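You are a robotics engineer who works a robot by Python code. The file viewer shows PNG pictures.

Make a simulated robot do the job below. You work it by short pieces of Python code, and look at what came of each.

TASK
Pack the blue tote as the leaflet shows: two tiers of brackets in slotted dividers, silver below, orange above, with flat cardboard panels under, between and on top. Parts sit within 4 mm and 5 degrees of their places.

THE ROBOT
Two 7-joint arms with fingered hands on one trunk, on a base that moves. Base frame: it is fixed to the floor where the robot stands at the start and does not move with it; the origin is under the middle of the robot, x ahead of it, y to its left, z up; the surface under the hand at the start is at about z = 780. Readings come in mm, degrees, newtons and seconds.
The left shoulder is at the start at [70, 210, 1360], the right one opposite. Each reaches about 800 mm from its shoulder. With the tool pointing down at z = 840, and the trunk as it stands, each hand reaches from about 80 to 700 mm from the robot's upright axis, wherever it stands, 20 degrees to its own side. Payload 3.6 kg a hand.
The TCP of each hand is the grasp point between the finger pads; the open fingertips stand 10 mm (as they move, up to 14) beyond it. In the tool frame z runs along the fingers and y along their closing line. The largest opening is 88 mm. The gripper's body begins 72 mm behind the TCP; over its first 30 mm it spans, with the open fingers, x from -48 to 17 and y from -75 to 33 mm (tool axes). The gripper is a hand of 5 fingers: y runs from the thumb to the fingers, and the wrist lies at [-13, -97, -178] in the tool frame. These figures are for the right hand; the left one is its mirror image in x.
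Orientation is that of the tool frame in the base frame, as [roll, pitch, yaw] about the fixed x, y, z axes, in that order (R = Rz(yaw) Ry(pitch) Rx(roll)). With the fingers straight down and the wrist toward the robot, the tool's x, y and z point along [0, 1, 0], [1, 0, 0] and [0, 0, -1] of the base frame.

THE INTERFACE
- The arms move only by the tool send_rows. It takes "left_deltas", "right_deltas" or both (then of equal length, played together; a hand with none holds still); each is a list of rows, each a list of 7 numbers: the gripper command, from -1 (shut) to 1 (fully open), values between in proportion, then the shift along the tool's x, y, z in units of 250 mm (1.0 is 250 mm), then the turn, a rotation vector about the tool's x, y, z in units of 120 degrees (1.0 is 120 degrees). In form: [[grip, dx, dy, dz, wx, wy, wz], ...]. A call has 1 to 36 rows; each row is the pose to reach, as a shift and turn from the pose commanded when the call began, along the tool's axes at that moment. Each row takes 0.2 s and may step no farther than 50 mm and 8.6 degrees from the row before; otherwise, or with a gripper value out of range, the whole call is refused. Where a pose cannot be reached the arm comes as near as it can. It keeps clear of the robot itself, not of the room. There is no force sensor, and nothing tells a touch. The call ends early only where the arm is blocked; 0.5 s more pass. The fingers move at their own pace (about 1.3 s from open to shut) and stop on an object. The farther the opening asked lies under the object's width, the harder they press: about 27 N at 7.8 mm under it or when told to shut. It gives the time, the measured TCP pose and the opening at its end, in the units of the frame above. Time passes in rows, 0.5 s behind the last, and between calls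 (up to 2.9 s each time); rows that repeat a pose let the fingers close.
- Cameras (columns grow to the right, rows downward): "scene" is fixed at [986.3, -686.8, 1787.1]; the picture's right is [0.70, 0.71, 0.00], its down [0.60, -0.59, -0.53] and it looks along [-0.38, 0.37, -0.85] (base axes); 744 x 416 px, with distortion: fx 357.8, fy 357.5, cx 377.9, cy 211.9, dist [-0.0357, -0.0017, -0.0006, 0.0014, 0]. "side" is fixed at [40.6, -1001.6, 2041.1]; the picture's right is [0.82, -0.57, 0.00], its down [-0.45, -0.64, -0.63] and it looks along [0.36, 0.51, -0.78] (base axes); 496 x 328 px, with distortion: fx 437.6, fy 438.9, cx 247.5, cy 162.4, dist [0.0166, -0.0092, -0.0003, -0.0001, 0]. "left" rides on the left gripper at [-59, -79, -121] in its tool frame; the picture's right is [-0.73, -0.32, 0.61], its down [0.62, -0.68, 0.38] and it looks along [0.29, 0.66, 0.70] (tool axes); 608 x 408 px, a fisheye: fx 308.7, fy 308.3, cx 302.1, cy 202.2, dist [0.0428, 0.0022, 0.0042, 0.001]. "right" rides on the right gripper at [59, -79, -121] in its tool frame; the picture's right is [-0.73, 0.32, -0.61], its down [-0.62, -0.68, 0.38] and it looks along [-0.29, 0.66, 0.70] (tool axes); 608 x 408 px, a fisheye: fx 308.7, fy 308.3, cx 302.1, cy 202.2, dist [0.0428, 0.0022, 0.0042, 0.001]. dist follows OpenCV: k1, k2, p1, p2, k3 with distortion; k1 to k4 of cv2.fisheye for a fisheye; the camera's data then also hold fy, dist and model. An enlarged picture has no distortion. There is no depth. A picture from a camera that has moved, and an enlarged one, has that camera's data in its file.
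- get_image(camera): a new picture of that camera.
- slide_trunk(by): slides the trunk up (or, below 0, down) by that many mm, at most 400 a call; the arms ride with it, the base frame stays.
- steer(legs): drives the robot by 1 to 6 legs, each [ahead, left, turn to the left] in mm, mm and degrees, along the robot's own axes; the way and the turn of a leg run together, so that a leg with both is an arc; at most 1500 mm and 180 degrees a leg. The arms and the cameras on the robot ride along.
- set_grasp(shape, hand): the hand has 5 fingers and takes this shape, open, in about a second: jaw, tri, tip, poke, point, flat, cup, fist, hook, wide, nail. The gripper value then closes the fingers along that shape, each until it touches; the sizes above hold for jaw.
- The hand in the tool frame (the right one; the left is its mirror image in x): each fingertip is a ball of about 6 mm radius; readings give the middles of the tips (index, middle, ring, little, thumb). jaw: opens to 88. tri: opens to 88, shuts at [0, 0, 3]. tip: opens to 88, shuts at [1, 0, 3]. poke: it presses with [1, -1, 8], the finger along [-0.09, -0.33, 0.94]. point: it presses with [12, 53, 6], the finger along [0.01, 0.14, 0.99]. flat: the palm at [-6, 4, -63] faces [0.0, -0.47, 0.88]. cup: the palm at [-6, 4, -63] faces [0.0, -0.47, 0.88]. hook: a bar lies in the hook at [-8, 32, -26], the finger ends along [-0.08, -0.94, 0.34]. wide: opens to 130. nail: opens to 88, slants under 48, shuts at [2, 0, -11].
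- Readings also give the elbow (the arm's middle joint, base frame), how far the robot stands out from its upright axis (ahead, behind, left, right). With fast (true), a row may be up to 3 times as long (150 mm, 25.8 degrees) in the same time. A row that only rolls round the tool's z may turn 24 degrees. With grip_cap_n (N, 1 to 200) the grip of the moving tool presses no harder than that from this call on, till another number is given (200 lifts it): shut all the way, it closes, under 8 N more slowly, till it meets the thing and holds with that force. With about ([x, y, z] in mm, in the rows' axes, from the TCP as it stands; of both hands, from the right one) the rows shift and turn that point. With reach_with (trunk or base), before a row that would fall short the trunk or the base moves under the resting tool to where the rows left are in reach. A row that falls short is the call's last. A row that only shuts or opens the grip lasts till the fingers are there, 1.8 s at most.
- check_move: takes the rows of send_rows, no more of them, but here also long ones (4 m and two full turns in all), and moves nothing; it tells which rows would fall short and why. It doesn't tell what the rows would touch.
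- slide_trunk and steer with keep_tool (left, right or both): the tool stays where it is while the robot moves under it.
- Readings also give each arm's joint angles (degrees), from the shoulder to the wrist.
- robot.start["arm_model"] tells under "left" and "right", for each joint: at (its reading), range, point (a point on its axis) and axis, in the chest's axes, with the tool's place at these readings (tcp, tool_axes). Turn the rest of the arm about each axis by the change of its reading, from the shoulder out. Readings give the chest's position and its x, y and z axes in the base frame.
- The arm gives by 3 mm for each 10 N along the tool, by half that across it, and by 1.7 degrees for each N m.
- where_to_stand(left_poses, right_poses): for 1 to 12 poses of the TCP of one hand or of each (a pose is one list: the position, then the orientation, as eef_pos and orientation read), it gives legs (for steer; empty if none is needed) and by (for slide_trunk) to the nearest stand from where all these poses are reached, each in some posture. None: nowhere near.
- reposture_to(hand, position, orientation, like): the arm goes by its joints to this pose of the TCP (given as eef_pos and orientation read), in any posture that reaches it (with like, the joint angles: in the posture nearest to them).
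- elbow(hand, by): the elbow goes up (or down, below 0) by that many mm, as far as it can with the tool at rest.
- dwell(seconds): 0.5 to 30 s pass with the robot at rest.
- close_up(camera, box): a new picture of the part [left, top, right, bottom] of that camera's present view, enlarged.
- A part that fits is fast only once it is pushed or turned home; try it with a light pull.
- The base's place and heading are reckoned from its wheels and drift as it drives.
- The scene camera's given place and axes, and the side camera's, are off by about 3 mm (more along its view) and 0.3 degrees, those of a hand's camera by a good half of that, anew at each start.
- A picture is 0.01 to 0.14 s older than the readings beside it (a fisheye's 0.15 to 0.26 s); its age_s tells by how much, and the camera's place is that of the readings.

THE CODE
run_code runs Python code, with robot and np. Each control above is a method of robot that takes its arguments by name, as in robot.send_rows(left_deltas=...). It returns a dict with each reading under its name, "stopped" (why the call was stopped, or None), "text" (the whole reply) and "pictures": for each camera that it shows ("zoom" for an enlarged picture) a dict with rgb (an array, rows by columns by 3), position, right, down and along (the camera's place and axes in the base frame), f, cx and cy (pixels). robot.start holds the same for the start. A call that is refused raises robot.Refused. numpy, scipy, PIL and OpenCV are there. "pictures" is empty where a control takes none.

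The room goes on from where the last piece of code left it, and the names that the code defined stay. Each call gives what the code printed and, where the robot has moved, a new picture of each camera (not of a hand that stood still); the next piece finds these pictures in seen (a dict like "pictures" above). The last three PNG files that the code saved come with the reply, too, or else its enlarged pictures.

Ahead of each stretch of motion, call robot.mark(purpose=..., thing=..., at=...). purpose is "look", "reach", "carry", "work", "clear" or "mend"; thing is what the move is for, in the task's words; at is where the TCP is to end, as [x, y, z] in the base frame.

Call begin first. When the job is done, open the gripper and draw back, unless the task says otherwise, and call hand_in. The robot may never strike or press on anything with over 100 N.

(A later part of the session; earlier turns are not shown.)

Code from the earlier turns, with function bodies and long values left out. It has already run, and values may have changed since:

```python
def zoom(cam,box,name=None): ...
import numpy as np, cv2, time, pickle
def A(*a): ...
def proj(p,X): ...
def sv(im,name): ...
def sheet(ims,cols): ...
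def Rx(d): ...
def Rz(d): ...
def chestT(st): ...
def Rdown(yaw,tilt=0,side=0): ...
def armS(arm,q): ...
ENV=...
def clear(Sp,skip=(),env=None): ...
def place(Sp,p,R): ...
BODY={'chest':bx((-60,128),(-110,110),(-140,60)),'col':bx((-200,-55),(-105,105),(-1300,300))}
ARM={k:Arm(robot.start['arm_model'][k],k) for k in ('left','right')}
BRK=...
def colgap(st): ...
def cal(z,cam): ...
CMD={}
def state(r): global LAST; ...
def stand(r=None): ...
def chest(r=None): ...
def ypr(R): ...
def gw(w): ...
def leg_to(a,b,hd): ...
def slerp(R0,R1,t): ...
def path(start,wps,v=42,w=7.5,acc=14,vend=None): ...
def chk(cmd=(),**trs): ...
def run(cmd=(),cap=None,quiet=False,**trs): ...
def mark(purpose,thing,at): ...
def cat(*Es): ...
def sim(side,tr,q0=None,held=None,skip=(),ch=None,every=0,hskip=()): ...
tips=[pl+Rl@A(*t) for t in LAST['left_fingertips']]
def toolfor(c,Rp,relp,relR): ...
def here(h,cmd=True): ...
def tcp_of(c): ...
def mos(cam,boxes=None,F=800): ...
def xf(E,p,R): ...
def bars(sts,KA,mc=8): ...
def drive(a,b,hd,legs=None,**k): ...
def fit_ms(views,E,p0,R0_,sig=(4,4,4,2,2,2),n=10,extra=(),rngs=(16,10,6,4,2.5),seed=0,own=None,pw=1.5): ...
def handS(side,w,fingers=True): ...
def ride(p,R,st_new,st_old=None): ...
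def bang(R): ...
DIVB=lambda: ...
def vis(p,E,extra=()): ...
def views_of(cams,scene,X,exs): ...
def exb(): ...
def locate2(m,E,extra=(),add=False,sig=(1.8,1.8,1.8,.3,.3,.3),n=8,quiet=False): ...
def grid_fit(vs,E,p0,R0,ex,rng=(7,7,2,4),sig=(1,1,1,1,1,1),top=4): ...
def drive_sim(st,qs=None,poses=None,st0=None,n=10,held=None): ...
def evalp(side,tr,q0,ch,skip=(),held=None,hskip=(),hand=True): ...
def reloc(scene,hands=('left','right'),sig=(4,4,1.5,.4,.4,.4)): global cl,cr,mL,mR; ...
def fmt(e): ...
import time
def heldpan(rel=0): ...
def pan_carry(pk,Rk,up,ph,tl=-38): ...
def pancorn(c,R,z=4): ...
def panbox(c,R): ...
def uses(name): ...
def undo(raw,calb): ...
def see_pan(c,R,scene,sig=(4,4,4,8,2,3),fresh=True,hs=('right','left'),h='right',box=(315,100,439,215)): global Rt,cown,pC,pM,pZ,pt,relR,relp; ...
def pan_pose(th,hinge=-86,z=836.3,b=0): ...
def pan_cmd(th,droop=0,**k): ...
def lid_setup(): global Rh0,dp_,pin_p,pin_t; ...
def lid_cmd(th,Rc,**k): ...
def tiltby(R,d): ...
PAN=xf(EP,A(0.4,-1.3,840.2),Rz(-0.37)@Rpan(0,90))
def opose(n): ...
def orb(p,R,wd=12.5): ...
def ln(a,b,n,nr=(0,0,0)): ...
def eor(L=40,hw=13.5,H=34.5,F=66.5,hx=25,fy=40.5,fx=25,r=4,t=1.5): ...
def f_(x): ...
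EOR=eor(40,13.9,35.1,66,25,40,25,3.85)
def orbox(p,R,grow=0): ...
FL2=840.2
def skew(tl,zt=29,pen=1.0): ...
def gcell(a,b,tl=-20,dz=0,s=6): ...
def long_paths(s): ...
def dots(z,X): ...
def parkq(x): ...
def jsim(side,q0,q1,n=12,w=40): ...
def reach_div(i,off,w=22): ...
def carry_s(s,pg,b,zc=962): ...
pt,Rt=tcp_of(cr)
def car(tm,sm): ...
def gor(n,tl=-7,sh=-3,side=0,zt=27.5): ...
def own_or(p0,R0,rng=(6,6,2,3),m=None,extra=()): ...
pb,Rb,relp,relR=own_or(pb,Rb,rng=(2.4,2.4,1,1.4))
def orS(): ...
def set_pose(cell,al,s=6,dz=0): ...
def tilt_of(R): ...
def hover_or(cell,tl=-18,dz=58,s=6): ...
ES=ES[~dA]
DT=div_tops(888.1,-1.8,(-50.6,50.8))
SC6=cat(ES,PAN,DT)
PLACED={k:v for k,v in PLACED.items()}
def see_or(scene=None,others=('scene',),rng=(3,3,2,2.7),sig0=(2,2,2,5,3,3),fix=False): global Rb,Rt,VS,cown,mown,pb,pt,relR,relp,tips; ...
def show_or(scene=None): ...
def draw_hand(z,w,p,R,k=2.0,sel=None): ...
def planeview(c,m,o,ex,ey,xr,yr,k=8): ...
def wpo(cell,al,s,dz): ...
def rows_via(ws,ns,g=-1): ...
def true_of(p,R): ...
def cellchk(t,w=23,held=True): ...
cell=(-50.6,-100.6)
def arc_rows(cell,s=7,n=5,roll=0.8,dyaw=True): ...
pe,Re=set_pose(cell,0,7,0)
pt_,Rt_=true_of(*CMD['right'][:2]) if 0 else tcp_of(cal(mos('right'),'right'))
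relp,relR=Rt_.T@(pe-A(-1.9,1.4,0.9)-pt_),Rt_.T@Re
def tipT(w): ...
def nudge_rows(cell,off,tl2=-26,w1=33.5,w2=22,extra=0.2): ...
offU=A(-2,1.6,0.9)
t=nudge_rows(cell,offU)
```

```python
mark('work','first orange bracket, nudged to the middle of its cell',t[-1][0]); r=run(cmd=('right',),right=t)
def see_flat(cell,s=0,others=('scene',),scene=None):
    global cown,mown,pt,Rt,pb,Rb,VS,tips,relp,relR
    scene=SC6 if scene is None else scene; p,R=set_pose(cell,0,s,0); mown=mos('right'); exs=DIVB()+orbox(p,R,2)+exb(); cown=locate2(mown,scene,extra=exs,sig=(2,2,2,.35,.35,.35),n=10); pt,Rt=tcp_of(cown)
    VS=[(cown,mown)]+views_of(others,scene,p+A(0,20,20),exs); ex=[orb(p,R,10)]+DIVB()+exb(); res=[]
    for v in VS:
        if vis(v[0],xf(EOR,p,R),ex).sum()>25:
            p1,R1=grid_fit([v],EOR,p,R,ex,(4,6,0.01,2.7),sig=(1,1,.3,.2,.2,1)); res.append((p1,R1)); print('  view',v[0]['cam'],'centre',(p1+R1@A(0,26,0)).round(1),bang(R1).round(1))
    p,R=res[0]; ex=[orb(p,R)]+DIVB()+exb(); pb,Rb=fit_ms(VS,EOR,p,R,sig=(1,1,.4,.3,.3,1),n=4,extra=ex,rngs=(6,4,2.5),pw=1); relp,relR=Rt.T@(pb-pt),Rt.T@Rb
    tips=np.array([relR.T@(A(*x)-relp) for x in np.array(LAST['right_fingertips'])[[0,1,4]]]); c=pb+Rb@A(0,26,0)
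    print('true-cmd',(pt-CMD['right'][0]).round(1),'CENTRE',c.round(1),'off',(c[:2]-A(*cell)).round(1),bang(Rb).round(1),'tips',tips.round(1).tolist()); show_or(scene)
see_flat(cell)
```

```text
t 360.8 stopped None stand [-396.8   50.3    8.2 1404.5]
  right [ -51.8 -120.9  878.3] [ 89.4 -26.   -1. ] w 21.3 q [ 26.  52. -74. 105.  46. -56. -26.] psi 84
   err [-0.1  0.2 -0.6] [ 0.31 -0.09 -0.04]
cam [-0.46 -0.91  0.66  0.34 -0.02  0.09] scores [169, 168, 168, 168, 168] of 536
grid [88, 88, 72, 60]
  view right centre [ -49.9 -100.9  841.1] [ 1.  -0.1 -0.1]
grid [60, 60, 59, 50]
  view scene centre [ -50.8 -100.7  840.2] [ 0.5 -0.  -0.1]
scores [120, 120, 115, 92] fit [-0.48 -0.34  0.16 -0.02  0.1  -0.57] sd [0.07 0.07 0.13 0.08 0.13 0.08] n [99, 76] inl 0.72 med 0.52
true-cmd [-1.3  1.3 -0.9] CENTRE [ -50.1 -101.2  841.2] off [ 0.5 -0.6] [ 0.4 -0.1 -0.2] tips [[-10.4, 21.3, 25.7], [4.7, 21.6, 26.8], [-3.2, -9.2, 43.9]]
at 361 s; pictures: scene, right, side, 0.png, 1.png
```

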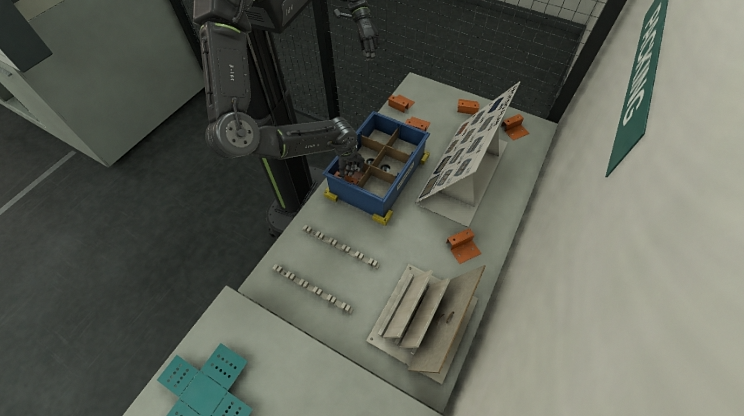

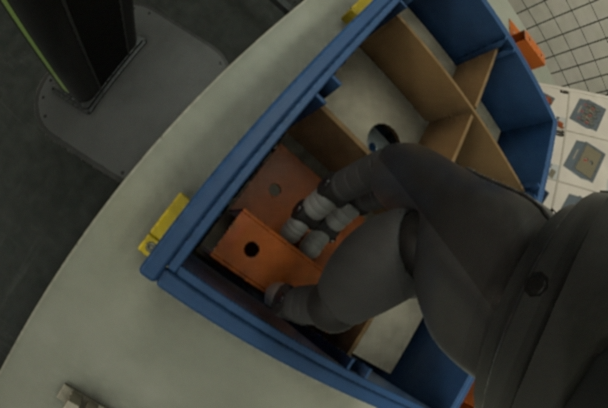

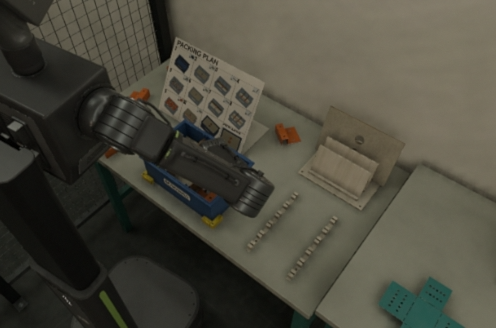

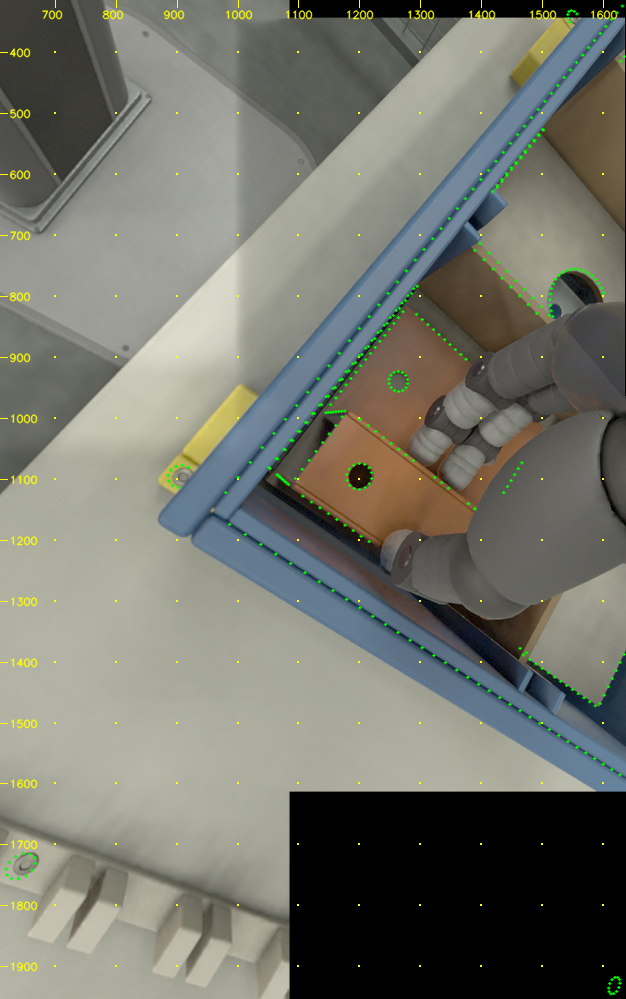

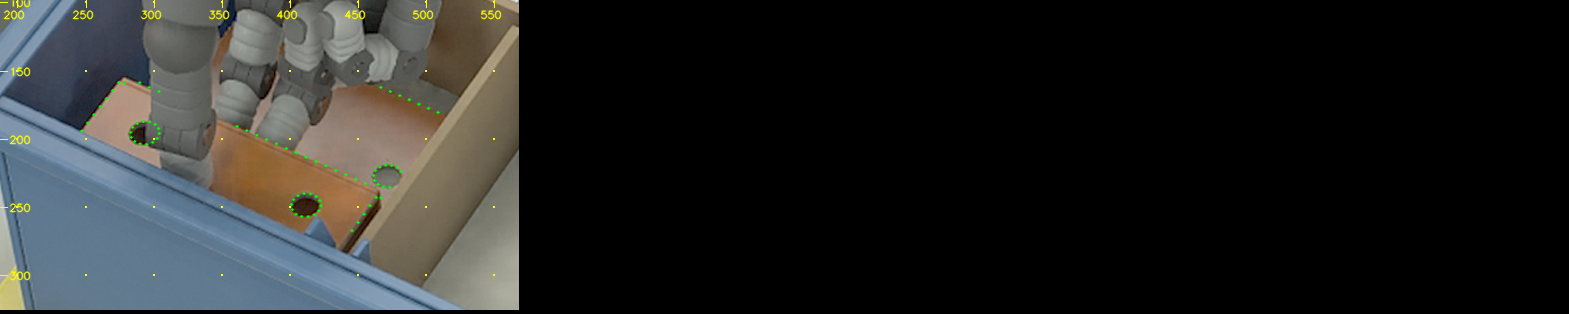

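```python
PLACED['oA']=(pb.copy(),Rb.copy()); ENV['oA']=(pb+Rb@A(0,0,17.5),A(40,14,17.5),Rb); ENV['oAf']=(pb+Rb@A(0,26,1),A(40,40,1),Rb)
relp0,relR0=None,None
Rrel=Rdown(88,-4.6,0); prel=A(-3.3,2.8,27); relR0=Rrel.T; relp0=-Rrel.T@prel
def hov0(cell,dz=66,s=3,tl=-19):
    p,R=set_pose(cell,-tl-4.6,s,dz); return toolfor(p,R,relp0,relR0)
def place_sim(cell):
    ph,Rh=hov0(cell); p1,R1=hov0(cell,2.5,6,-21); p2,R2=gcell(*cell,tl=-21,s=7); p3,R3=gcell(*cell,tl=-26,s=5,dz=17)
    return path((ph,Rh,-1),[dict(p=p1,R=R1),dict(p=p2,R=R2),dict(p=p3,R=R3)],v=14)
def pick_path(s,n,via,w=46,tl=-7,side=0):
    pg,Rg=gor(n,tl,side=side); 
    return path(s,via(s,pg,Rg)+[dict(p=pg+A(0,0,42),R=Rg,g=gw(w),r=22),dict(p=pg,v=14)]),pg,Rg
def out_cell(s,R,k=0.2): return [dict(p=s[0]+A(0,3,22),v=16,r=10),dict(p=A(s[0][0],s[0][1]+20,945),R=slerp(s[1],R,k),r=40)]
def seq_sim(st,s,q,jobs,verbose=True):
    ch=chestT(st); res=[]
    for n,cell,first in jobs:
        via=lambda s,pg,Rg:([] if first else out_cell(s,Rg))+[dict(p=A(pg[0],pg[1],0)*0.85+A(s[0][0],s[0][1],0)*0.15+A(0,0,935 if n!='oE' else 900),R=slerp(s[1],Rg,0.85),g=gw(46),r=50)]
        t1,pg,Rg=pick_path(s,n,via); e1=evalp('right',t1,q,ch,(n,n+'f')); ph,Rh=hov0(cell)
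        t2=path((pg,Rg,-1),[dict(p=pg+A(0,0,30),v=14,r=15),dict(p=pg+A(0,-15,152),R=slerp(Rg,Rh,0.2),r=70),dict(p=ph+A(0,20,14),R=slerp(Rg,Rh,0.95),r=20),dict(p=ph,R=Rh)],w=6.5,acc=10); e2=evalp('right',t2,e1['q'],ch,(n,n+'f'))
        t3=place_sim(cell); e3=evalp('right',t3,e2['q'],ch); q=e3['q']; s=t3[-1]; res+=[e1,e2,e3]
        if verbose:
            for k,e in zip(('pick','carry','place'),(e1,e2,e3)): print('  ',n,k,fmt(e))
    return res
q0=A(*LAST['right_joint angles']); ch=chest(); s=here('right')
t0=path(s,[dict(p=s[0]+A(0,3,22),v=16,r=10),dict(p=A(-62,-116,958),R=Rdown(82,-14),g=gw(34))],v=26,w=4); e0=evalp('right',t0,q0,ch); print(fmt(e0))
for st in [(-248,133,36,1404),(-240,138,36,1380),(-255,138,34,1340)]:
    print(st,round(colgap(st))); p,R=ride(*t0[-1][:2],st,stand()); print(p.round(0),ypr(R).round(0)); seq_sim(st,(p,R,gw(34)),e0['q'],[('oC',(50,-100.6),True),('oD',(50,0),False),('oE',(50,100.6),False)])
```

```text
arm=(142.0, 'toteR') self=190.3 hand=(1.5, 'oA') short=0.0 mg=23 jump=3 psi=90 q=[25, 65, -68, 120, 56, -48, -21]
(-248, 133, 36, 1404) 83
[126. 142. 958.] [110. -14.   0.]
   oC pick arm=(47.7, 'toteL') self=141.7 hand=(14.8, 'table') short=0.1 mg=22 jump=8 psi=51 q=[11, 32, -71, 92, 20, -37, 5]
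   oC carry arm=(57.1, 'toteL') self=96.8 hand=(27.3, 'table') short=0.0 mg=6 jump=13 psi=178 q=[-8, 98, -81, 126, -37, -18, 74]
   oC place arm=(116.8, 'toteR') self=247.5 hand=(43.9, 'oA') short=0.0 mg=20 jump=14 psi=171 q=[-3, 85, -82, 114, -5, -21, 40]
   oD pick arm=(81.3, 'toteL') self=86.2 hand=(14.8, 'table') short=0.0 mg=7 jump=10 psi=21 q=[10, 11, -79, 83, -6, -49, 37]
   oD carry arm=(87.7, 'toteL') self=65.6 hand=(26.8, 'table') short=0.1 mg=2 jump=9 psi=145 q=[0, 87, -75, 134, 7, -33, 34]
   oD place arm=(123.7, 'rib2') self=197.2 hand=(67.8, 'oAf') short=0.0 mg=13 jump=6 psi=136 q=[4, 75, -78, 120, 15, -37, 23]
   oE pick arm=(34.6, 'leaf') self=52.9 hand=(14.8, 'table') short=13.7 mg=12 jump=23 psi=62 q=[44, -7, -77, 18, 91, -33, -67]
   oE carry arm=(34.7, 'leaf') self=58.2 hand=(26.7, 'table') short=8.3 mg=9 jump=21 psi=116 q=[58, 67, -125, 134, 13, -47, 47]
   oE place arm=(122.7, 'rib1') self=143.9 hand=(78.3, 'table') short=0.0 mg=13 jump=7 psi=118 q=[54, 56, -127, 119, 17, -45, 47]
(-240, 138, 36, 1380) 75
[134. 147. 934.] [110. -14.   0.]
   oC pick arm=(47.1, 'toteL') self=121.7 hand=(14.8, 'table') short=0.1 mg=19 jump=9 psi=50 q=[10, 34, -71, 99, 18, -41, 8]
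   oC carry arm=(56.5, 'toteL') self=74.5 hand=(27.3, 'table') short=0.0 mg=1 jump=13 psi=-180 q=[-1, 103, -89, 131, -40, -18, 76]
   oC place arm=(116.5, 'toteR') self=245.5 hand=(43.9, 'oA') short=0.0 mg=15 jump=16 psi=175 q=[-2, 89, -85, 120, -10, -22, 45]
   oD pick arm=(74.9, 'toteL') self=61.1 hand=(14.8, 'table') short=0.0 mg=2 jump=9 psi=21 q=[10, 13, -81, 90, -6, -54, 38]
   oD carry arm=(80.8, 'toteL') self=41.8 hand=(26.8, 'table') short=4.5 mg=0 jump=28 psi=150 q=[-7, 92, -69, 139, 4, -33, 37]
   oD place arm=(123.7, 'rib2') self=185.1 hand=(67.8, 'oAf') short=0.0 mg=7 jump=6 psi=138 q=[-4, 78, -71, 126, 15, -39, 23]
   oE pick arm=(21.7, 'leaf') self=59.5 hand=(14.8, 'table') short=0.0 mg=7 jump=15 psi=48 q=[41, -3, -63, 29, 69, -40, -57]
   oE carry arm=(25.8, 'leaf') self=66.6 hand=(26.7, 'table') short=0.0 mg=4 jump=12 psi=97 q=[7, 72, -69, 139, 21, -55, 24]
   oE place arm=(123.0, 'rib1') self=119.0 hand=(78.3, 'table') short=0.0 mg=7 jump=7 psi=91 q=[8, 63, -72, 125, 23, -57, 18]
(-255, 138, 34, 1340) 93
[119. 134. 894.] [108. -14.   0.]
   oC pick arm=(47.4, 'toteL') self=108.2 hand=(14.8, 'table') short=0.0 mg=15 jump=8 psi=54 q=[14, 37, -71, 106, 23, -47, 7]
   oC carry arm=(56.8, 'toteL') self=63.1 hand=(27.3, 'table') short=19.8 mg=0 jump=43 psi=81 q=[-66, 19, 43, 136, 63, -76, -70]
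   oC place arm=(116.1, 'toteR') self=114.2 hand=(43.9, 'oA') short=0.0 mg=1 jump=5 psi=80 q=[-59, 20, 31, 126, 48, -72, -70]
   oD pick arm=(71.8, 'toteL') self=22.8 hand=(14.8, 'table') short=20.5 mg=0 jump=33 psi=42 q=[25, 15, -95, 99, 2, -60, 50]
   oD carry arm=(78.1, 'toteL') self=17.2 hand=(26.8, 'table') short=20.3 mg=0 jump=31 psi=64 q=[-54, 23, 24, 142, 47, -81, -50]
   oD place arm=(118.3, 'rib2') self=120.0 hand=(67.8, 'oAf') short=0.0 mg=1 jump=5 psi=60 q=[-48, 23, 13, 132, 34, -78, -51]
   oE pick arm=(21.4, 'leaf') self=51.6 hand=(14.8, 'table') short=0.0 mg=0 jump=14 psi=27 q=[37, -4, -43, 41, 48, -52, -54]
   oE carry arm=(25.8, 'leaf') self=54.4 hand=(26.7, 'table') short=8.5 mg=0 jump=26 psi=53 q=[-32, 42, -9, 143, 34, -81, -17]
   oE place arm=(119.6, 'rib1') self=98.9 hand=(78.3, 'table') short=0.0 mg=1 jump=7 psi=49 q=[-28, 39, -18, 131, 27, -79, -20]
at 361 s; pictures: none, as the robot has not moved
```

```python
def seq_sim(st,s,q,jobs,verbose=True):
    ch=chestT(st); res=[]
    for i,(n,cell,tl,sd) in enumerate(jobs):
        via=lambda s,pg,Rg:([] if i==0 else out_cell(s,Rg))+[dict(p=A(pg[0],pg[1],0)*0.85+A(s[0][0],s[0][1],0)*0.15+A(0,0,935 if n!='oE' else 900),R=slerp(s[1],Rg,0.85),g=gw(46),r=50)]
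        t1,pg,Rg=pick_path(s,n,via,tl=tl,side=sd); e1=evalp('right',t1,q,ch,(n,n+'f'),hand=False); ph,Rh=hov0(cell,60,3,-15)
        t2=path((pg,Rg,-1),[dict(p=pg+A(0,0,30),v=14,r=15),dict(p=pg+A(0,-15,150),R=slerp(Rg,Rh,0.2),r=70),dict(p=ph+A(0,20,14),R=slerp(Rg,Rh,0.95),r=20),dict(p=ph,R=Rh)],w=6.5,acc=10); e2=evalp('right',t2,e1['q'],ch,(n,n+'f'),hand=False)
        t3=place_sim(cell); e3=evalp('right',t3,e2['q'],ch,hand=False); q=e3['q']; s=t3[-1]; res+=[e1,e2,e3]
        if verbose:
            for k,e in zip(('pick','carry','place'),(e1,e2,e3)): print('  ',n,k,fmt(e))
    return res
t_=time.time()
for st in [(-240,140,33,1404),(-235,140,36,1404),(-245,140,38,1404),(-255,140,40,1404),(-225,140,30,1404),(-250,140,35,1380)]:
    p,R=ride(*t0[-1][:2],st,stand())
    for jobs in ([('oC',(50,-100.6),-7,0),('oD',(50,0),-7,0),('oE',(50,100.6),2,0)],[('oC',(50,0),-7,0),('oD',(-50,100.6),-7,0),('oE',(50,100.6),2,0)]):
        r_=seq_sim(st,(p,R,gw(34)),e0['q'],jobs,False); print(st,jobs[0][1],'short',[e['short'] for e in r_],'mg',[e['mg'] for e in r_],'jump',max(e['jump'] for e in r_),'arm',min(e['arm'] for e in r_),'self',min(e['self'] for e in r_))
print(time.time()-t_)
```

```text
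(-240, 140, 33, 1404) (50, -100.6) short [np.float64(0.0), np.float64(0.0), np.float64(0.0), np.float64(0.0), np.float64(0.1), np.float64(0.0), np.float64(9.1), np.float64(3.5), np.float64(0.0)] mg [22, 8, 19, 7, 4, 12, 12, 11, 13] jump 18 arm (20.0, 'fin2') self 44.9
(-240, 140, 33, 1404) (50, 0) short [np.float64(0.0), np.float64(0.0), np.float64(0.0), np.float64(0.0), np.float64(0.0), np.float64(0.0), np.float64(8.8), np.float64(3.2), np.float64(0.0)] mg [22, 8, 12, 8, 3, 7, 8, 11, 13] jump 19 arm (20.2, 'fin2') self 40.9
(-235, 140, 36, 1404) (50, -100.6) short [np.float64(0.0), np.float64(0.0), np.float64(0.0), np.float64(0.0), np.float64(0.0), np.float64(0.0), np.float64(0.1), np.float64(0.0), np.float64(0.0)] mg [21, 7, 19, 7, 4, 12, 11, 10, 11] jump 19 arm (13.0, 'leaf') self 49.4
(-235, 140, 36, 1404) (50, 0) short [np.float64(0.0), np.float64(0.0), np.float64(0.0), np.float64(0.0), np.float64(0.1), np.float64(0.0), np.float64(0.1), np.float64(0.0), np.float64(0.0)] mg [21, 7, 12, 7, 3, 7, 7, 10, 11] jump 17 arm (13.0, 'leaf') self 48.5
(-245, 140, 38, 1404) (50, -100.6) short [np.float64(0.0), np.float64(0.0), np.float64(0.0), np.float64(0.0), np.float64(0.0), np.float64(0.0), np.float64(0.0), np.float64(0.0), np.float64(0.0)] mg [21, 7, 21, 7, 4, 12, 12, 10, 11] jump 19 arm (12.4, 'leaf') self 59.5
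(-245, 140, 38, 1404) (50, 0) short [np.float64(0.0), np.float64(0.0), np.float64(0.0), np.float64(0.0), np.float64(0.1), np.float64(0.0), np.float64(0.0), np.float64(0.0), np.float64(0.0)] mg [21, 8, 12, 8, 3, 6, 7, 10, 11] jump 17 arm (12.4, 'leaf') self 58.6
(-255, 140, 40, 1404) (50, -100.6) short [np.float64(0.0), np.float64(0.0), np.float64(0.0), np.float64(0.0), np.float64(0.0), np.float64(0.0), np.float64(0.0), np.float64(0.0), np.float64(0.0)] mg [21, 8, 22, 7, 5, 13, 13, 10, 12] jump 20 arm (12.2, 'leaf') self 68.3
(-255, 140, 40, 1404) (50, 0) short [np.float64(0.0), np.float64(0.0), np.float64(0.0), np.float64(0.0), np.float64(0.1), np.float64(0.0), np.float64(0.0), np.float64(0.0), np.float64(0.0)] mg [21, 8, 13, 8, 4, 6, 7, 10, 12] jump 17 arm (12.2, 'leaf') self 65.8
(-225, 140, 30, 1404) (50, -100.6) short [np.float64(0.0), np.float64(0.0), np.float64(0.0), np.float64(0.0), np.float64(0.1), np.float64(0.0), np.float64(11.0), np.float64(5.4), np.float64(0.0)] mg [21, 7, 18, 7, 3, 11, 10, 10, 12] jump 19 arm (19.6, 'fin2') self 31.7
(-225, 140, 30, 1404) (50, 0) short [np.float64(0.0), np.float64(0.0), np.float64(0.0), np.float64(0.0), np.float64(0.0), np.float64(0.0), np.float64(11.6), np.float64(6.0), np.float64(0.0)] mg [21, 8, 11, 7, 2, 7, 8, 11, 12] jump 20 arm (19.4, 'fin2') self 37.8
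(-250, 140, 35, 1380) (50, -100.6) short [np.float64(0.0), np.float64(0.0), np.float64(0.0), np.float64(0.0), np.float64(0.0), np.float64(0.0), np.float64(0.0), np.float64(0.1), np.float64(0.0)] mg [19, 4, 16, 3, 0, 8, 8, 7, 8] jump 18 arm (10.1, 'leaf') self 48.3
(-250, 140, 35, 1380) (50, 0) short [np.float64(0.0), np.float64(0.0), np.float64(0.0), np.float64(0.0), np.float64(0.0), np.float64(0.0), np.float64(0.0), np.float64(0.0), np.float64(0.0)] mg [19, 4, 8, 4, 0, 2, 2, 2, 8] jump 36 arm (11.1, 'leaf') self 39.6
11.080209255218506
at 361 s; pictures: none, as the robot has not moved
```

```python
st=(-250,140,39,1404); ch2=chestT(st); p,R=ride(*t0[-1][:2],st,stand())
r_=seq_sim(st,(p,R,gw(34)),e0['q'],[('oC',(50,-100.6),-7,0),('oD',(50,0),-7,0)],True); qD=r_[-1]['q']; sD_=place_sim((50,0))[-1]
print(Rdown(90,0,8)[:,2].round(2))
for tl,sd in ((2,0),(-3,0),(-3,8),(-3,-8),(0,6),(0,-6),(-5,10),(-5,-10)):
    via=lambda s,pg,Rg:out_cell(s,Rg)+[dict(p=A(75,340,915),R=slerp(s[1],Rg,0.85),g=gw(46),r=70)]
    t1,pg,Rg=pick_path(sD_,'oE',via,tl=tl,side=sd); print(tl,sd,fmt(evalp('right',t1,qD,ch2,('oE','oEf'))))
print(ENV['legL'], 'base to leg', [round(float(np.linalg.norm(A(-100,510)-A(*s[:2])))) for s in (st,(-205,135),(-180,121))])
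```

```text
oC pick arm=(47.0, 'toteL') self=143.3 short=0.0 mg=21 jump=10 psi=54 q=[9, 35, -69, 94, 18, -36, 8]
   oC carry arm=(56.4, 'toteL') self=105.6 short=0.0 mg=8 jump=20 psi=-170 q=[-18, 97, -78, 120, -74, -22, 111]
   oC place arm=(116.1, 'toteR') self=247.3 short=0.0 mg=21 jump=18 psi=179 q=[-13, 86, -77, 113, -19, -19, 55]
   oD pick arm=(80.6, 'toteL') self=86.8 short=0.0 mg=7 jump=10 psi=17 q=[5, 13, -74, 86, -8, -49, 35]
   oD carry arm=(87.0, 'toteL') self=71.1 short=0.0 mg=5 jump=9 psi=163 q=[-14, 90, -68, 130, -16, -25, 56]
   oD place arm=(123.7, 'rib2') self=207.2 short=0.0 mg=13 jump=6 psi=145 q=[-7, 77, -70, 120, 11, -35, 27]
[-0.14  0.   -0.99]
2 0 arm=(12.3, 'leaf') self=64.9 hand=(20.7, 'table') short=0.0 mg=12 jump=16 psi=50 q=[39, -1, -60, 22, 94, -34, -83]
-3 0 arm=(19.1, 'leaf') self=56.4 hand=(18.0, 'table') short=0.0 mg=12 jump=16 psi=48 q=[41, -5, -59, 16, 86, -35, -78]
-3 8 arm=(10.2, 'leaf') self=57.2 hand=(17.0, 'table') short=13.8 mg=11 jump=29 psi=45 q=[43, -5, -56, 13, 88, -42, -78]
-3 -8 arm=(35.6, 'leaf') self=78.0 hand=(17.0, 'table') short=0.0 mg=11 jump=14 psi=58 q=[38, 4, -71, 37, 73, -27, -56]
0 6 arm=(8.1, 'leaf') self=60.6 hand=(19.7, 'table') short=9.2 mg=12 jump=18 psi=51 q=[42, -4, -61, 14, 98, -39, -83]
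0 -6 arm=(27.2, 'leaf') self=78.6 hand=(19.7, 'table') short=0.0 mg=11 jump=14 psi=57 q=[38, 5, -69, 35, 83, -27, -66]
-5 10 arm=(11.9, 'leaf') self=73.2 hand=(15.2, 'table') short=19.5 mg=13 jump=27 psi=90 q=[49, -1, -100, 21, 128, -35, -72]
-5 -10 arm=(43.0, 'leaf') self=77.6 hand=(15.2, 'table') short=0.0 mg=11 jump=14 psi=58 q=[38, 4, -72, 38, 65, -27, -49]
(array([-100. ,  512.5,  375. ]), array([ 28. ,  27.5, 375. ]), None) base to leg [399, 389, 397]
at 361 s; pictures: none, as the robot has not moved
```

```python
print({k:[np.round(x).tolist() for x in v[:2]] for k,v in BODY.items()}); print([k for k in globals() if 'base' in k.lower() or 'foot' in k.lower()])
st=stand(); zsd=cal(zoom('side',[0,150,260,328]),'side'); mL=mos('left'); cl=cal(mL,'left'); zl=cal(zoom('left',[400,150,608,408]),'left'); zr=cal(zoom('right',[0,0,260,220]),'right')
def topv(c,z,k=0.9):
    Rr=Rz(st[2]); xs=np.arange(-400,400,1/k); X=A(st[0],st[1],z)-xs[None,:,None]*Rr[:,1]-xs[:,None,None]*Rr[:,0]; uv=proj(c,X.reshape(-1,3)).reshape(len(xs),len(xs),2).astype(np.float32)
    im=cv2.remap((255*(c['rgb']/255.)**0.5).astype(np.uint8),uv[...,0],uv[...,1],cv2.INTER_LINEAR)
    for x in range(-400,401,50):
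        for y in range(-400,401,50): cv2.circle(im,(int((x+400)*k),int((y+400)*k)),3 if x%100==0 and y%100==0 else 1,(255,255,0),-1)
    return im
sv(sheet([topv(c,z,0.7) for z in (120,200) for c in (zsd,zl,zr)],3),'0.png')
```

```text
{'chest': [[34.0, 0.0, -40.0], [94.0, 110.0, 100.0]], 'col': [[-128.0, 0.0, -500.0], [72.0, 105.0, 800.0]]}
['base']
at 361 s; pictures: 0.png
```

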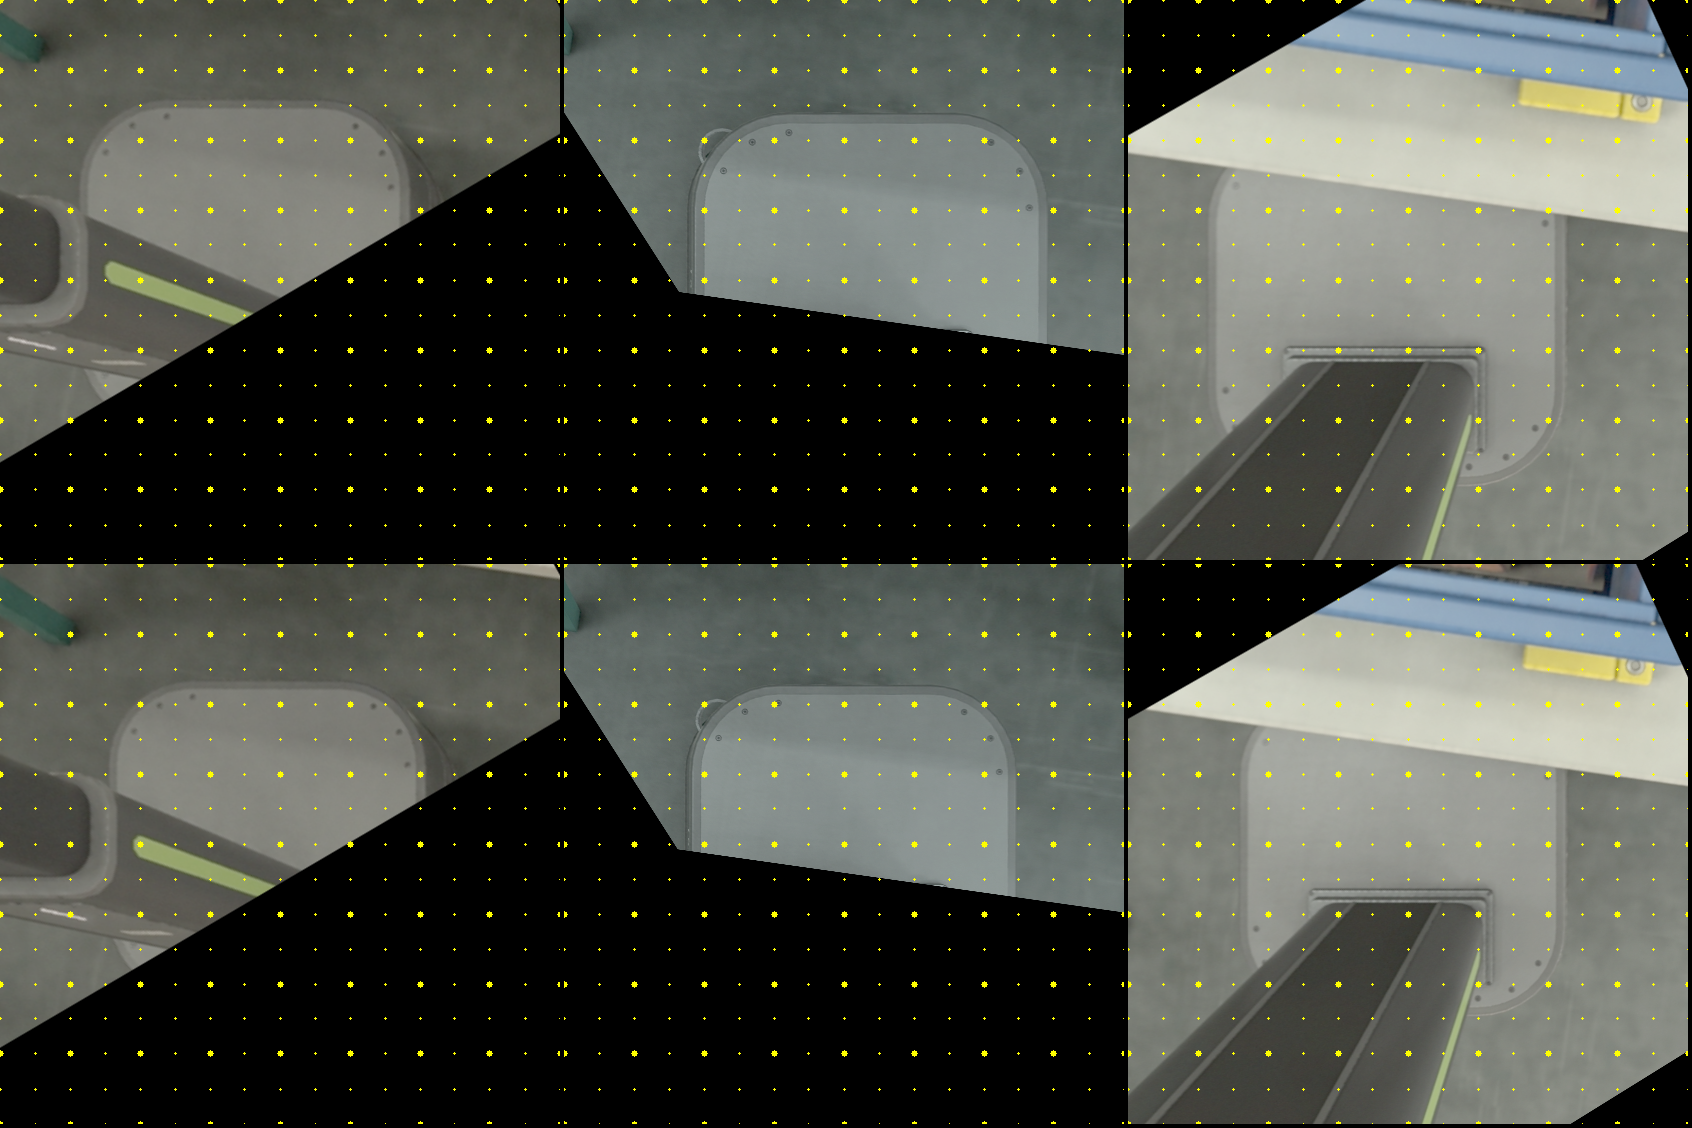

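```python
KH=[('h%d,%d'%c,'right',*hov0(c,60,3,-15)) for c in ((50,100),(50,0),(50,-100),(-50,100),(-50,0))]+[('d%d,%d'%c,'right',*gcell(*c,tl=-26,s=5,dz=17)) for c in ((50,100),(50,0),(50,-100),(-50,100),(-50,0))]
KP=[('oC','right',*gor('oC')),('oD','right',*gor('oD')),('oDup','right',gor('oD')[0]+A(10,-20,140),gor('oD')[1]),('oE','right',*gor('oE',-5,side=-5))]
sts=[(-215,172,42),(-225,175,35),(-210,175,28),(-260,172,33),(-280,172,30)]
bars([(*s,1404) for s in sts],KP+KH)
bars([(*s,z) for s in sts[:3] for z in (1280,1220)],[('oF s%d'%sd,'right',*gor('oF',-3,side=sd)) for sd in (0,8,-8)])
ql=A(*LAST['left_joint angles'])
for s in sts: pp,RR=ride(*here('left',True)[:2],(*s,1404)); print(s,round(colgap((*s,0))),clear(place(armS(ARM['left'],ql),*chestT((*s,1404)))),clear(place(handS('left',40),pp,RR)))
```

```text
(-215,172,42,1404)      (-225,175,35,1404)      (-210,175,28,1404)      (-260,172,33,1404)      (-280,172,30,1404)      
r oC        ..@@@##########.......  ..@@@@@########.......  .#@@@@@########.......  ..@@@@@@########......  .@@@@@@@@##@####......  
r oD        ############..........  ############..........  ############..........  .############.........  .#############........  
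r oDup      ######......##........  ##############........  ##############........  .##############.......  .##############.......  
r oE        .#@@@@@@@@@@@##@@.....  .#@@@@@@@@@@@@@@o.....  ...@@@@@@@@@@@@@......  .@@@@@@@@@@@@@@@o.....  ......................  
r h50,100   ........@@@@@@######..  .......@@@@@@#####....  ......@@@@@######.....  .......@@@@@##@##.....  .......@@@@@##@@#.....  
r h50,0     ...........@..........  ..........@@........@.  .........@@@@.....#...  .........@@@@.........  .........@@@@@@@@#....  
r h50,-100  ...........@..........  ...........@.........@  ...........@........@@  ...........@.......@@@  ..........@@@.....@@@@  
r h-50,100  ......................  ..................####  ###########...........  ......@@@@########....  .....@@@@@@######.....  
r h-50,0    ......................  ......................  ......................  ......................  ..........@@........#.  
r d50,100   ......##@@@########...  .....##@@@@######.....  ....###@@@##@###......  ......@@@@@###@@#.....  .......@@@@###@@@.....  
r d50,0     ..........@@@@....####  ........@@@@@@@@#####.  .......@@@@@@@@#####..  ........@@@@@@@@#@#...  ........@@@@@@@##@#...  
r d50,-100  ...........@@.........  ..........@@@........@  ..........@@@@.....##.  .........@@@@@@....##.  .........@@@@@@@@@@#..  
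r d-50,100  ####..................  ############..........  ############..........  ...#############......  ...#############......  
r d-50,0    ......................  .....................#  .............@....####  ...........@@@@@######  .........@@@@@@@#####.  
            (-215,172,42,1280)      (-215,172,42,1220)      (-225,175,35,1280)      (-225,175,35,1220)      (-210,175,28,1280)      (-210,175,28,1220)      
r oF s0     @@@@.......@@@@@@.....  ...............@@@....  ......................  .............@@@@.....  ......................  ......................  
r oF s8     .@@@.......@@@@@@.....  ..............@@@.....  .@@@@#####@@@@@@@.....  .............@@@@.....  ......................  ...........@@@@@@.....  
r oF s-8    ......................  ................@@....  ......................  ......................  ......................  ......................  
(-215, 172, 42) 39 (60.7, 'fence') (87.2, 'fence')
(-225, 175, 35) 61 (43.9, 'fence') (75.8, 'fence')
(-210, 175, 28) 59 (35.4, 'fence') (72.6, 'fence')
(-260, 172, 33) 100 (43.9, 'fence') (77.4, 'fence')
(-280, 172, 30) 125 (40.3, 'fence') (76.0, 'fence')
at 361 s; pictures: none, as the robot has not moved
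```

```python
for st in [(-258,158,35,1404),(-250,160,33,1404)]:
    p,R=ride(*t0[-1][:2],st,stand()); pp,RR=ride(*here('left',True)[:2],st); print(st,p.round(0),clear(place(armS(ARM['left'],ql),*chestT(st))))
    seq_sim(st,(p,R,gw(34)),e0['q'],[('oC',(50,0),-7,0),('oD',(-50,100.6),-7,0),('oE',(50,100.6),-4,-8)],True)
```

```text
(-258, 158, 35, 1404) [116. 161. 958.] (60.9, 'fence')
   oC pick arm=(48.2, 'toteL') self=145.6 short=0.0 mg=22 jump=9 psi=56 q=[10, 35, -71, 94, 22, -35, 3]
   oC carry arm=(57.2, 'toteL') self=110.1 short=0.0 mg=9 jump=8 psi=156 q=[-13, 90, -65, 128, -5, -21, 43]
   oC place arm=(122.9, 'rib2') self=217.2 short=0.0 mg=15 jump=6 psi=139 q=[-6, 77, -67, 118, 19, -34, 16]
   oD pick arm=(79.6, 'toteL') self=88.7 short=0.0 mg=9 jump=9 psi=14 q=[3, 14, -71, 87, -7, -47, 28]
   oD carry arm=(85.9, 'toteL') self=66.4 short=0.1 mg=5 jump=9 psi=100 q=[-13, 67, -68, 137, -4, -51, 31]
   oD place arm=(123.2, 'rib3') self=109.3 short=0.0 mg=7 jump=7 psi=68 q=[-7, 56, -70, 125, 6, -59, 22]
   oE pick arm=(37.9, 'leaf') self=65.8 short=0.0 mg=7 jump=15 psi=51 q=[37, 0, -66, 33, 71, -30, -63]
   oE carry arm=(41.8, 'leaf') self=73.6 short=0.0 mg=11 jump=12 psi=112 q=[1, 75, -66, 131, 19, -40, 21]
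   oE place arm=(122.5, 'rib1') self=152.1 short=0.0 mg=13 jump=7 psi=97 q=[6, 63, -70, 119, 25, -51, 12]
(-250, 160, 33, 1404) [124. 150. 958.] (55.9, 'fence')
   oC pick arm=(48.4, 'toteL') self=140.3 short=0.0 mg=21 jump=8 psi=54 q=[11, 34, -72, 93, 22, -36, 2]
   oC carry arm=(57.4, 'toteL') self=104.3 short=0.0 mg=9 jump=8 psi=153 q=[-11, 89, -65, 129, 0, -22, 36]
   oC place arm=(122.6, 'rib2') self=209.6 short=0.0 mg=14 jump=7 psi=136 q=[-5, 76, -68, 119, 20, -35, 13]
   oD pick arm=(79.3, 'toteL') self=86.6 short=0.0 mg=9 jump=9 psi=12 q=[3, 12, -73, 86, -7, -47, 27]
   oD carry arm=(85.5, 'toteL') self=65.5 short=0.1 mg=5 jump=9 psi=90 q=[-12, 65, -69, 137, -4, -52, 29]
   oD place arm=(123.3, 'rib3') self=105.2 short=0.0 mg=7 jump=7 psi=61 q=[-6, 55, -72, 125, 6, -60, 21]
   oE pick arm=(37.9, 'leaf') self=58.8 short=0.0 mg=7 jump=15 psi=50 q=[37, -2, -67, 31, 70, -30, -63]
   oE carry arm=(41.8, 'leaf') self=66.8 short=0.0 mg=11 jump=12 psi=108 q=[2, 73, -67, 131, 20, -42, 19]
   oE place arm=(122.3, 'rib1') self=145.3 short=0.0 mg=13 jump=7 psi=94 q=[7, 62, -70, 119, 25, -52, 11]
at 361 s; pictures: none, as the robot has not moved
```

```python
sim('right',t0); x=chk(right=t0); assert 'every row is in reach' in x['text']
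mark('clear','first orange bracket',t0[-1][0]); r=run(cmd=('right',),right=t0)
see_flat(cell); PLACED['oA']=(pb.copy(),Rb.copy())
L1s=(-258,157,35,1404); drive_sim(L1s); print(leg_to(*L1s[:3]))
```

```text
right 6 rows arm (142.0, 'toteR')@0 self (190.3, 'chest')@5 hand (1.5, 'oA')@0 held - short 0.0 psi [83, 83, 85, 87, 89, 90] end [ 25.  65. -68. 120.  56. -48. -21.]
check(6 rows): every row is in reach
t 362.4 stopped None stand [-396.8   50.3    8.2 1404.5]
  right [ -62.5 -115.9  957.9] [ 81.9 -13.9  -0.1] w 32.3 q [ 24.  66. -68. 121.  55. -48. -20.] psi 91
   err [-0.5  0.1 -0.1] [ 0.08 -0.11 -0.12]
cam [ 0.77 -0.51  0.99 -0.04 -0.73 -0.32] scores [306, 306, 306, 306, 306] of 512
grid [83, 77, 66, 50]
  view right centre [ -50.  -100.4  840.7] [ 1.1  0.1 -0.2]
grid [34, 34, 17, 5]
  view scene centre [ -50.8 -101.   840.3] [ 1.1  0.  -0. ]
scores [148, 140, 96, 20] fit [-0.33 -0.21  0.38  0.06 -0.03 -0.44] sd [0.08 0.07 0.14 0.1  0.13 0.1 ] n [125, 118] inl 0.62 med 0.66
true-cmd [-0.7  0.3 -1.2] CENTRE [ -50.1 -100.6  841.2] off [0.5 0. ] [ 0.6  0.2 -0.2] tips [[-17.1, 33.1, 106.5], [-3.4, 30.3, 106.5], [-16.9, -12.2, 119.6]]
  drive left arm (61.9, 'fence') hand (93.8, 'fence') ends [-209.  465. 1002.] [-12.  14.   0.]
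  drive right arm (136.6, 'leaf') hand (41.3, 'toteF') ends [116. 160. 958.] [109. -14.   0.]
[169.85534600947736, 48.622292202740795, 26.819465379362487]
at 362 s; pictures: scene, right, side, 0.png, 1.png
```

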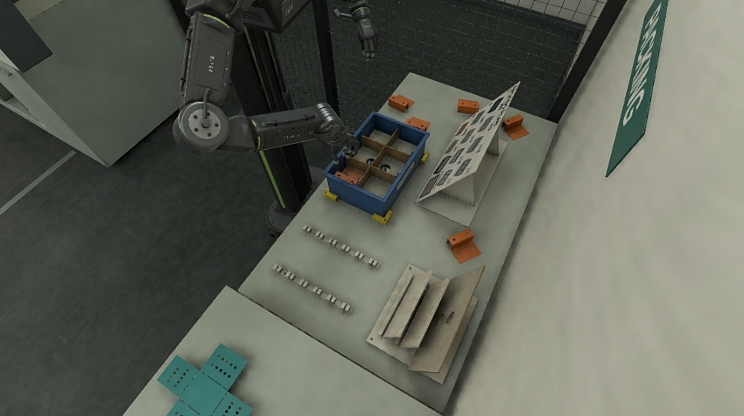

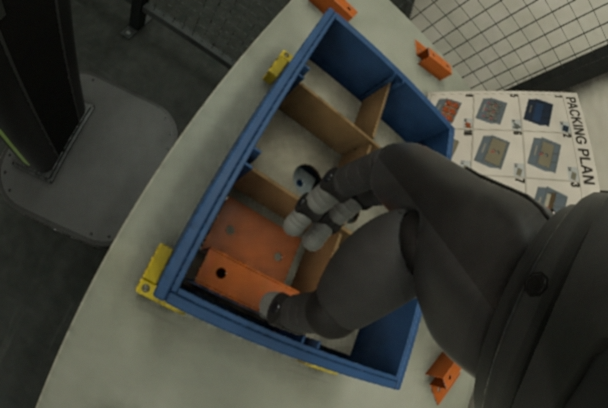

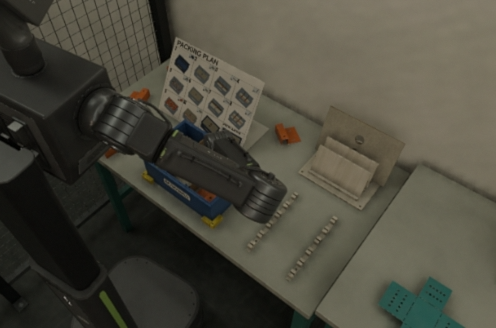

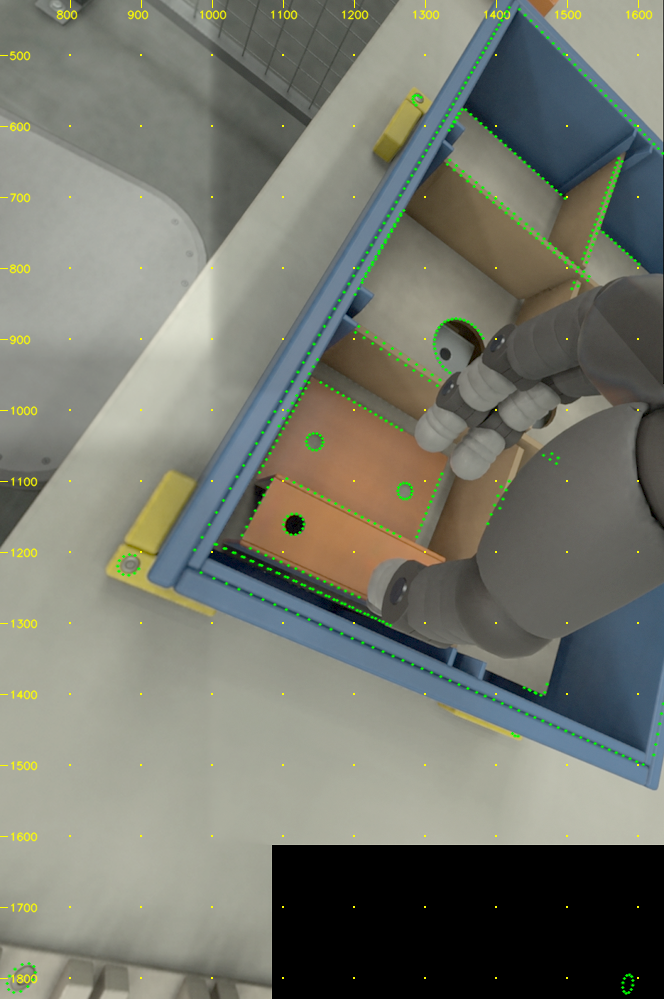

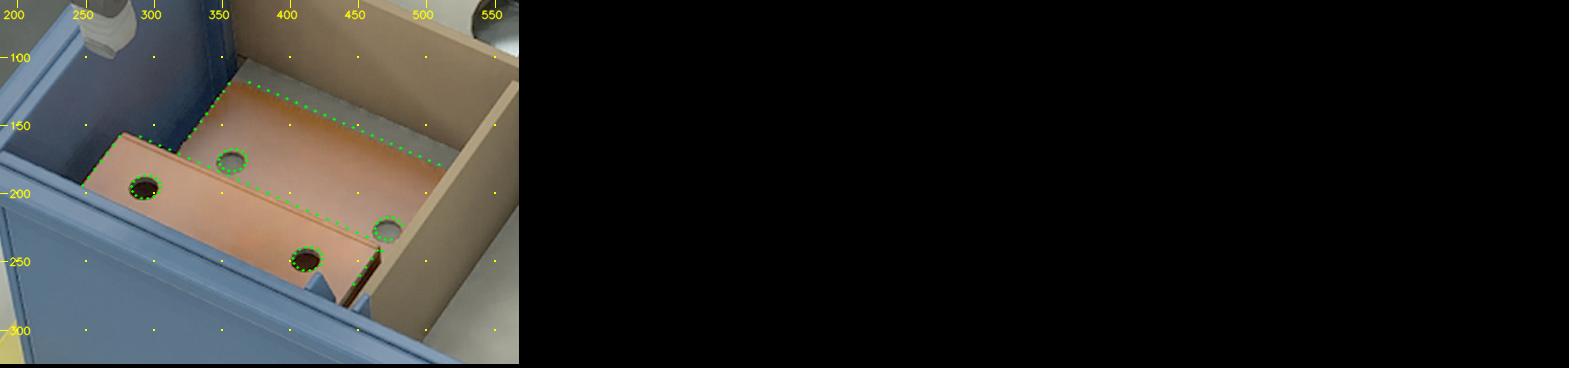

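```python
BRK['oB']=(350.0,-108.4,54.7); BRK['oC']=(17.2,260.6,5.4); BRK['oD']=(-101.0,345.3,-6.3)
keep=np.ones(len(ES),bool)
for n in ('oB','oC'): p,R=opose(n); keep&=~((np.linalg.norm(ES[:,:2]-(p+R@A(0,26,0))[:2],axis=1)<62)&(ES[:,2]<820)&(ES[:,2]>781.5))
ES=ES[keep]; ONT=['oB','oC','oD','oE','oF']
EORs=EOR[::2]
def exb(): return [orb(*PLACED[n]) for n in PLACED if n[0]=='o']+[(PLACED[n][0]+PLACED[n][1]@A(0,26,0.4),A(38.5,38.5,0.3),PLACED[n][1]) for n in PLACED if n[0]=='o']+[orb(*opose(n)) for n in ONT]
def mkscene():
    global SC6
    SC6=cat(ES,PAN,DT,*[xf(EORs,*opose(n)) for n in ONT if n in('oB','oC','oD')],*[xf(EORs,*PLACED[n]) for n in PLACED if n[0]=='o']); return SC6
mkscene()
pC_,RC_=gor('oC'); mark('reach','second orange bracket',pC_)
r=drive(-258,157,35); cs=reloc(SC6)
print(clear(place(armS(ARM['left'],A(*LAST['left_joint angles'])),*chest())))
```

```text
sync left [-209.   462.8 1002.4] [-11.88  13.63   0.06] read-cmd [-0.6  0.6 -0.1]
sync right [114.8 155.8 958.4] [108.43 -13.94  -0.06] read-cmd [ 0.3  0.6 -0.9]
[[170.0, 49.0, 27.0]] None [-256.6  157.8   34.9 1404.8]
cam [-1.88  1.8   2.99  0.26  0.44  0.06] scores [511, 510, 510, 504, 504] of 856
cam [-2.38 -3.02  2.    0.01  0.25 -0.01] scores [414, 413, 405, 393, 393] of 1140
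L [ 1.7   0.26  0.22 -0.28 -0.03 -0.18] R [-1.52 -0.52  0.56  0.22  0.08  0.07] dz 0.66 stand [  16.67  429.05 -137.23] sd [0.6 0.4 0.7] [0.6 0.4 0.7] 0.9
    left 7 [-0.86 -0.79 -0.32 -0.07  0.14 -0.07]
    right 7 [-0.13  0.05 -0.92  0.14  0.08  0.12]
    left 8 [-0.31  0.27 -2.28 -0.03 -0.23  0.11]
    right 8 [ 1.79  0.92 -1.62 -0.17 -0.17  0.28]
left true-cmd [ 1.8 -0.7 -1.7] [-0.2   0.14 -0.09]
right true-cmd [-1.6  0.9 -1.8] [ 0.2  -0.12  0.29]
[-258.1  160.5   34.5 1404.8]
(61.6, 'fence')
at 365 s; pictures: scene, right, left, side, 0.png
```

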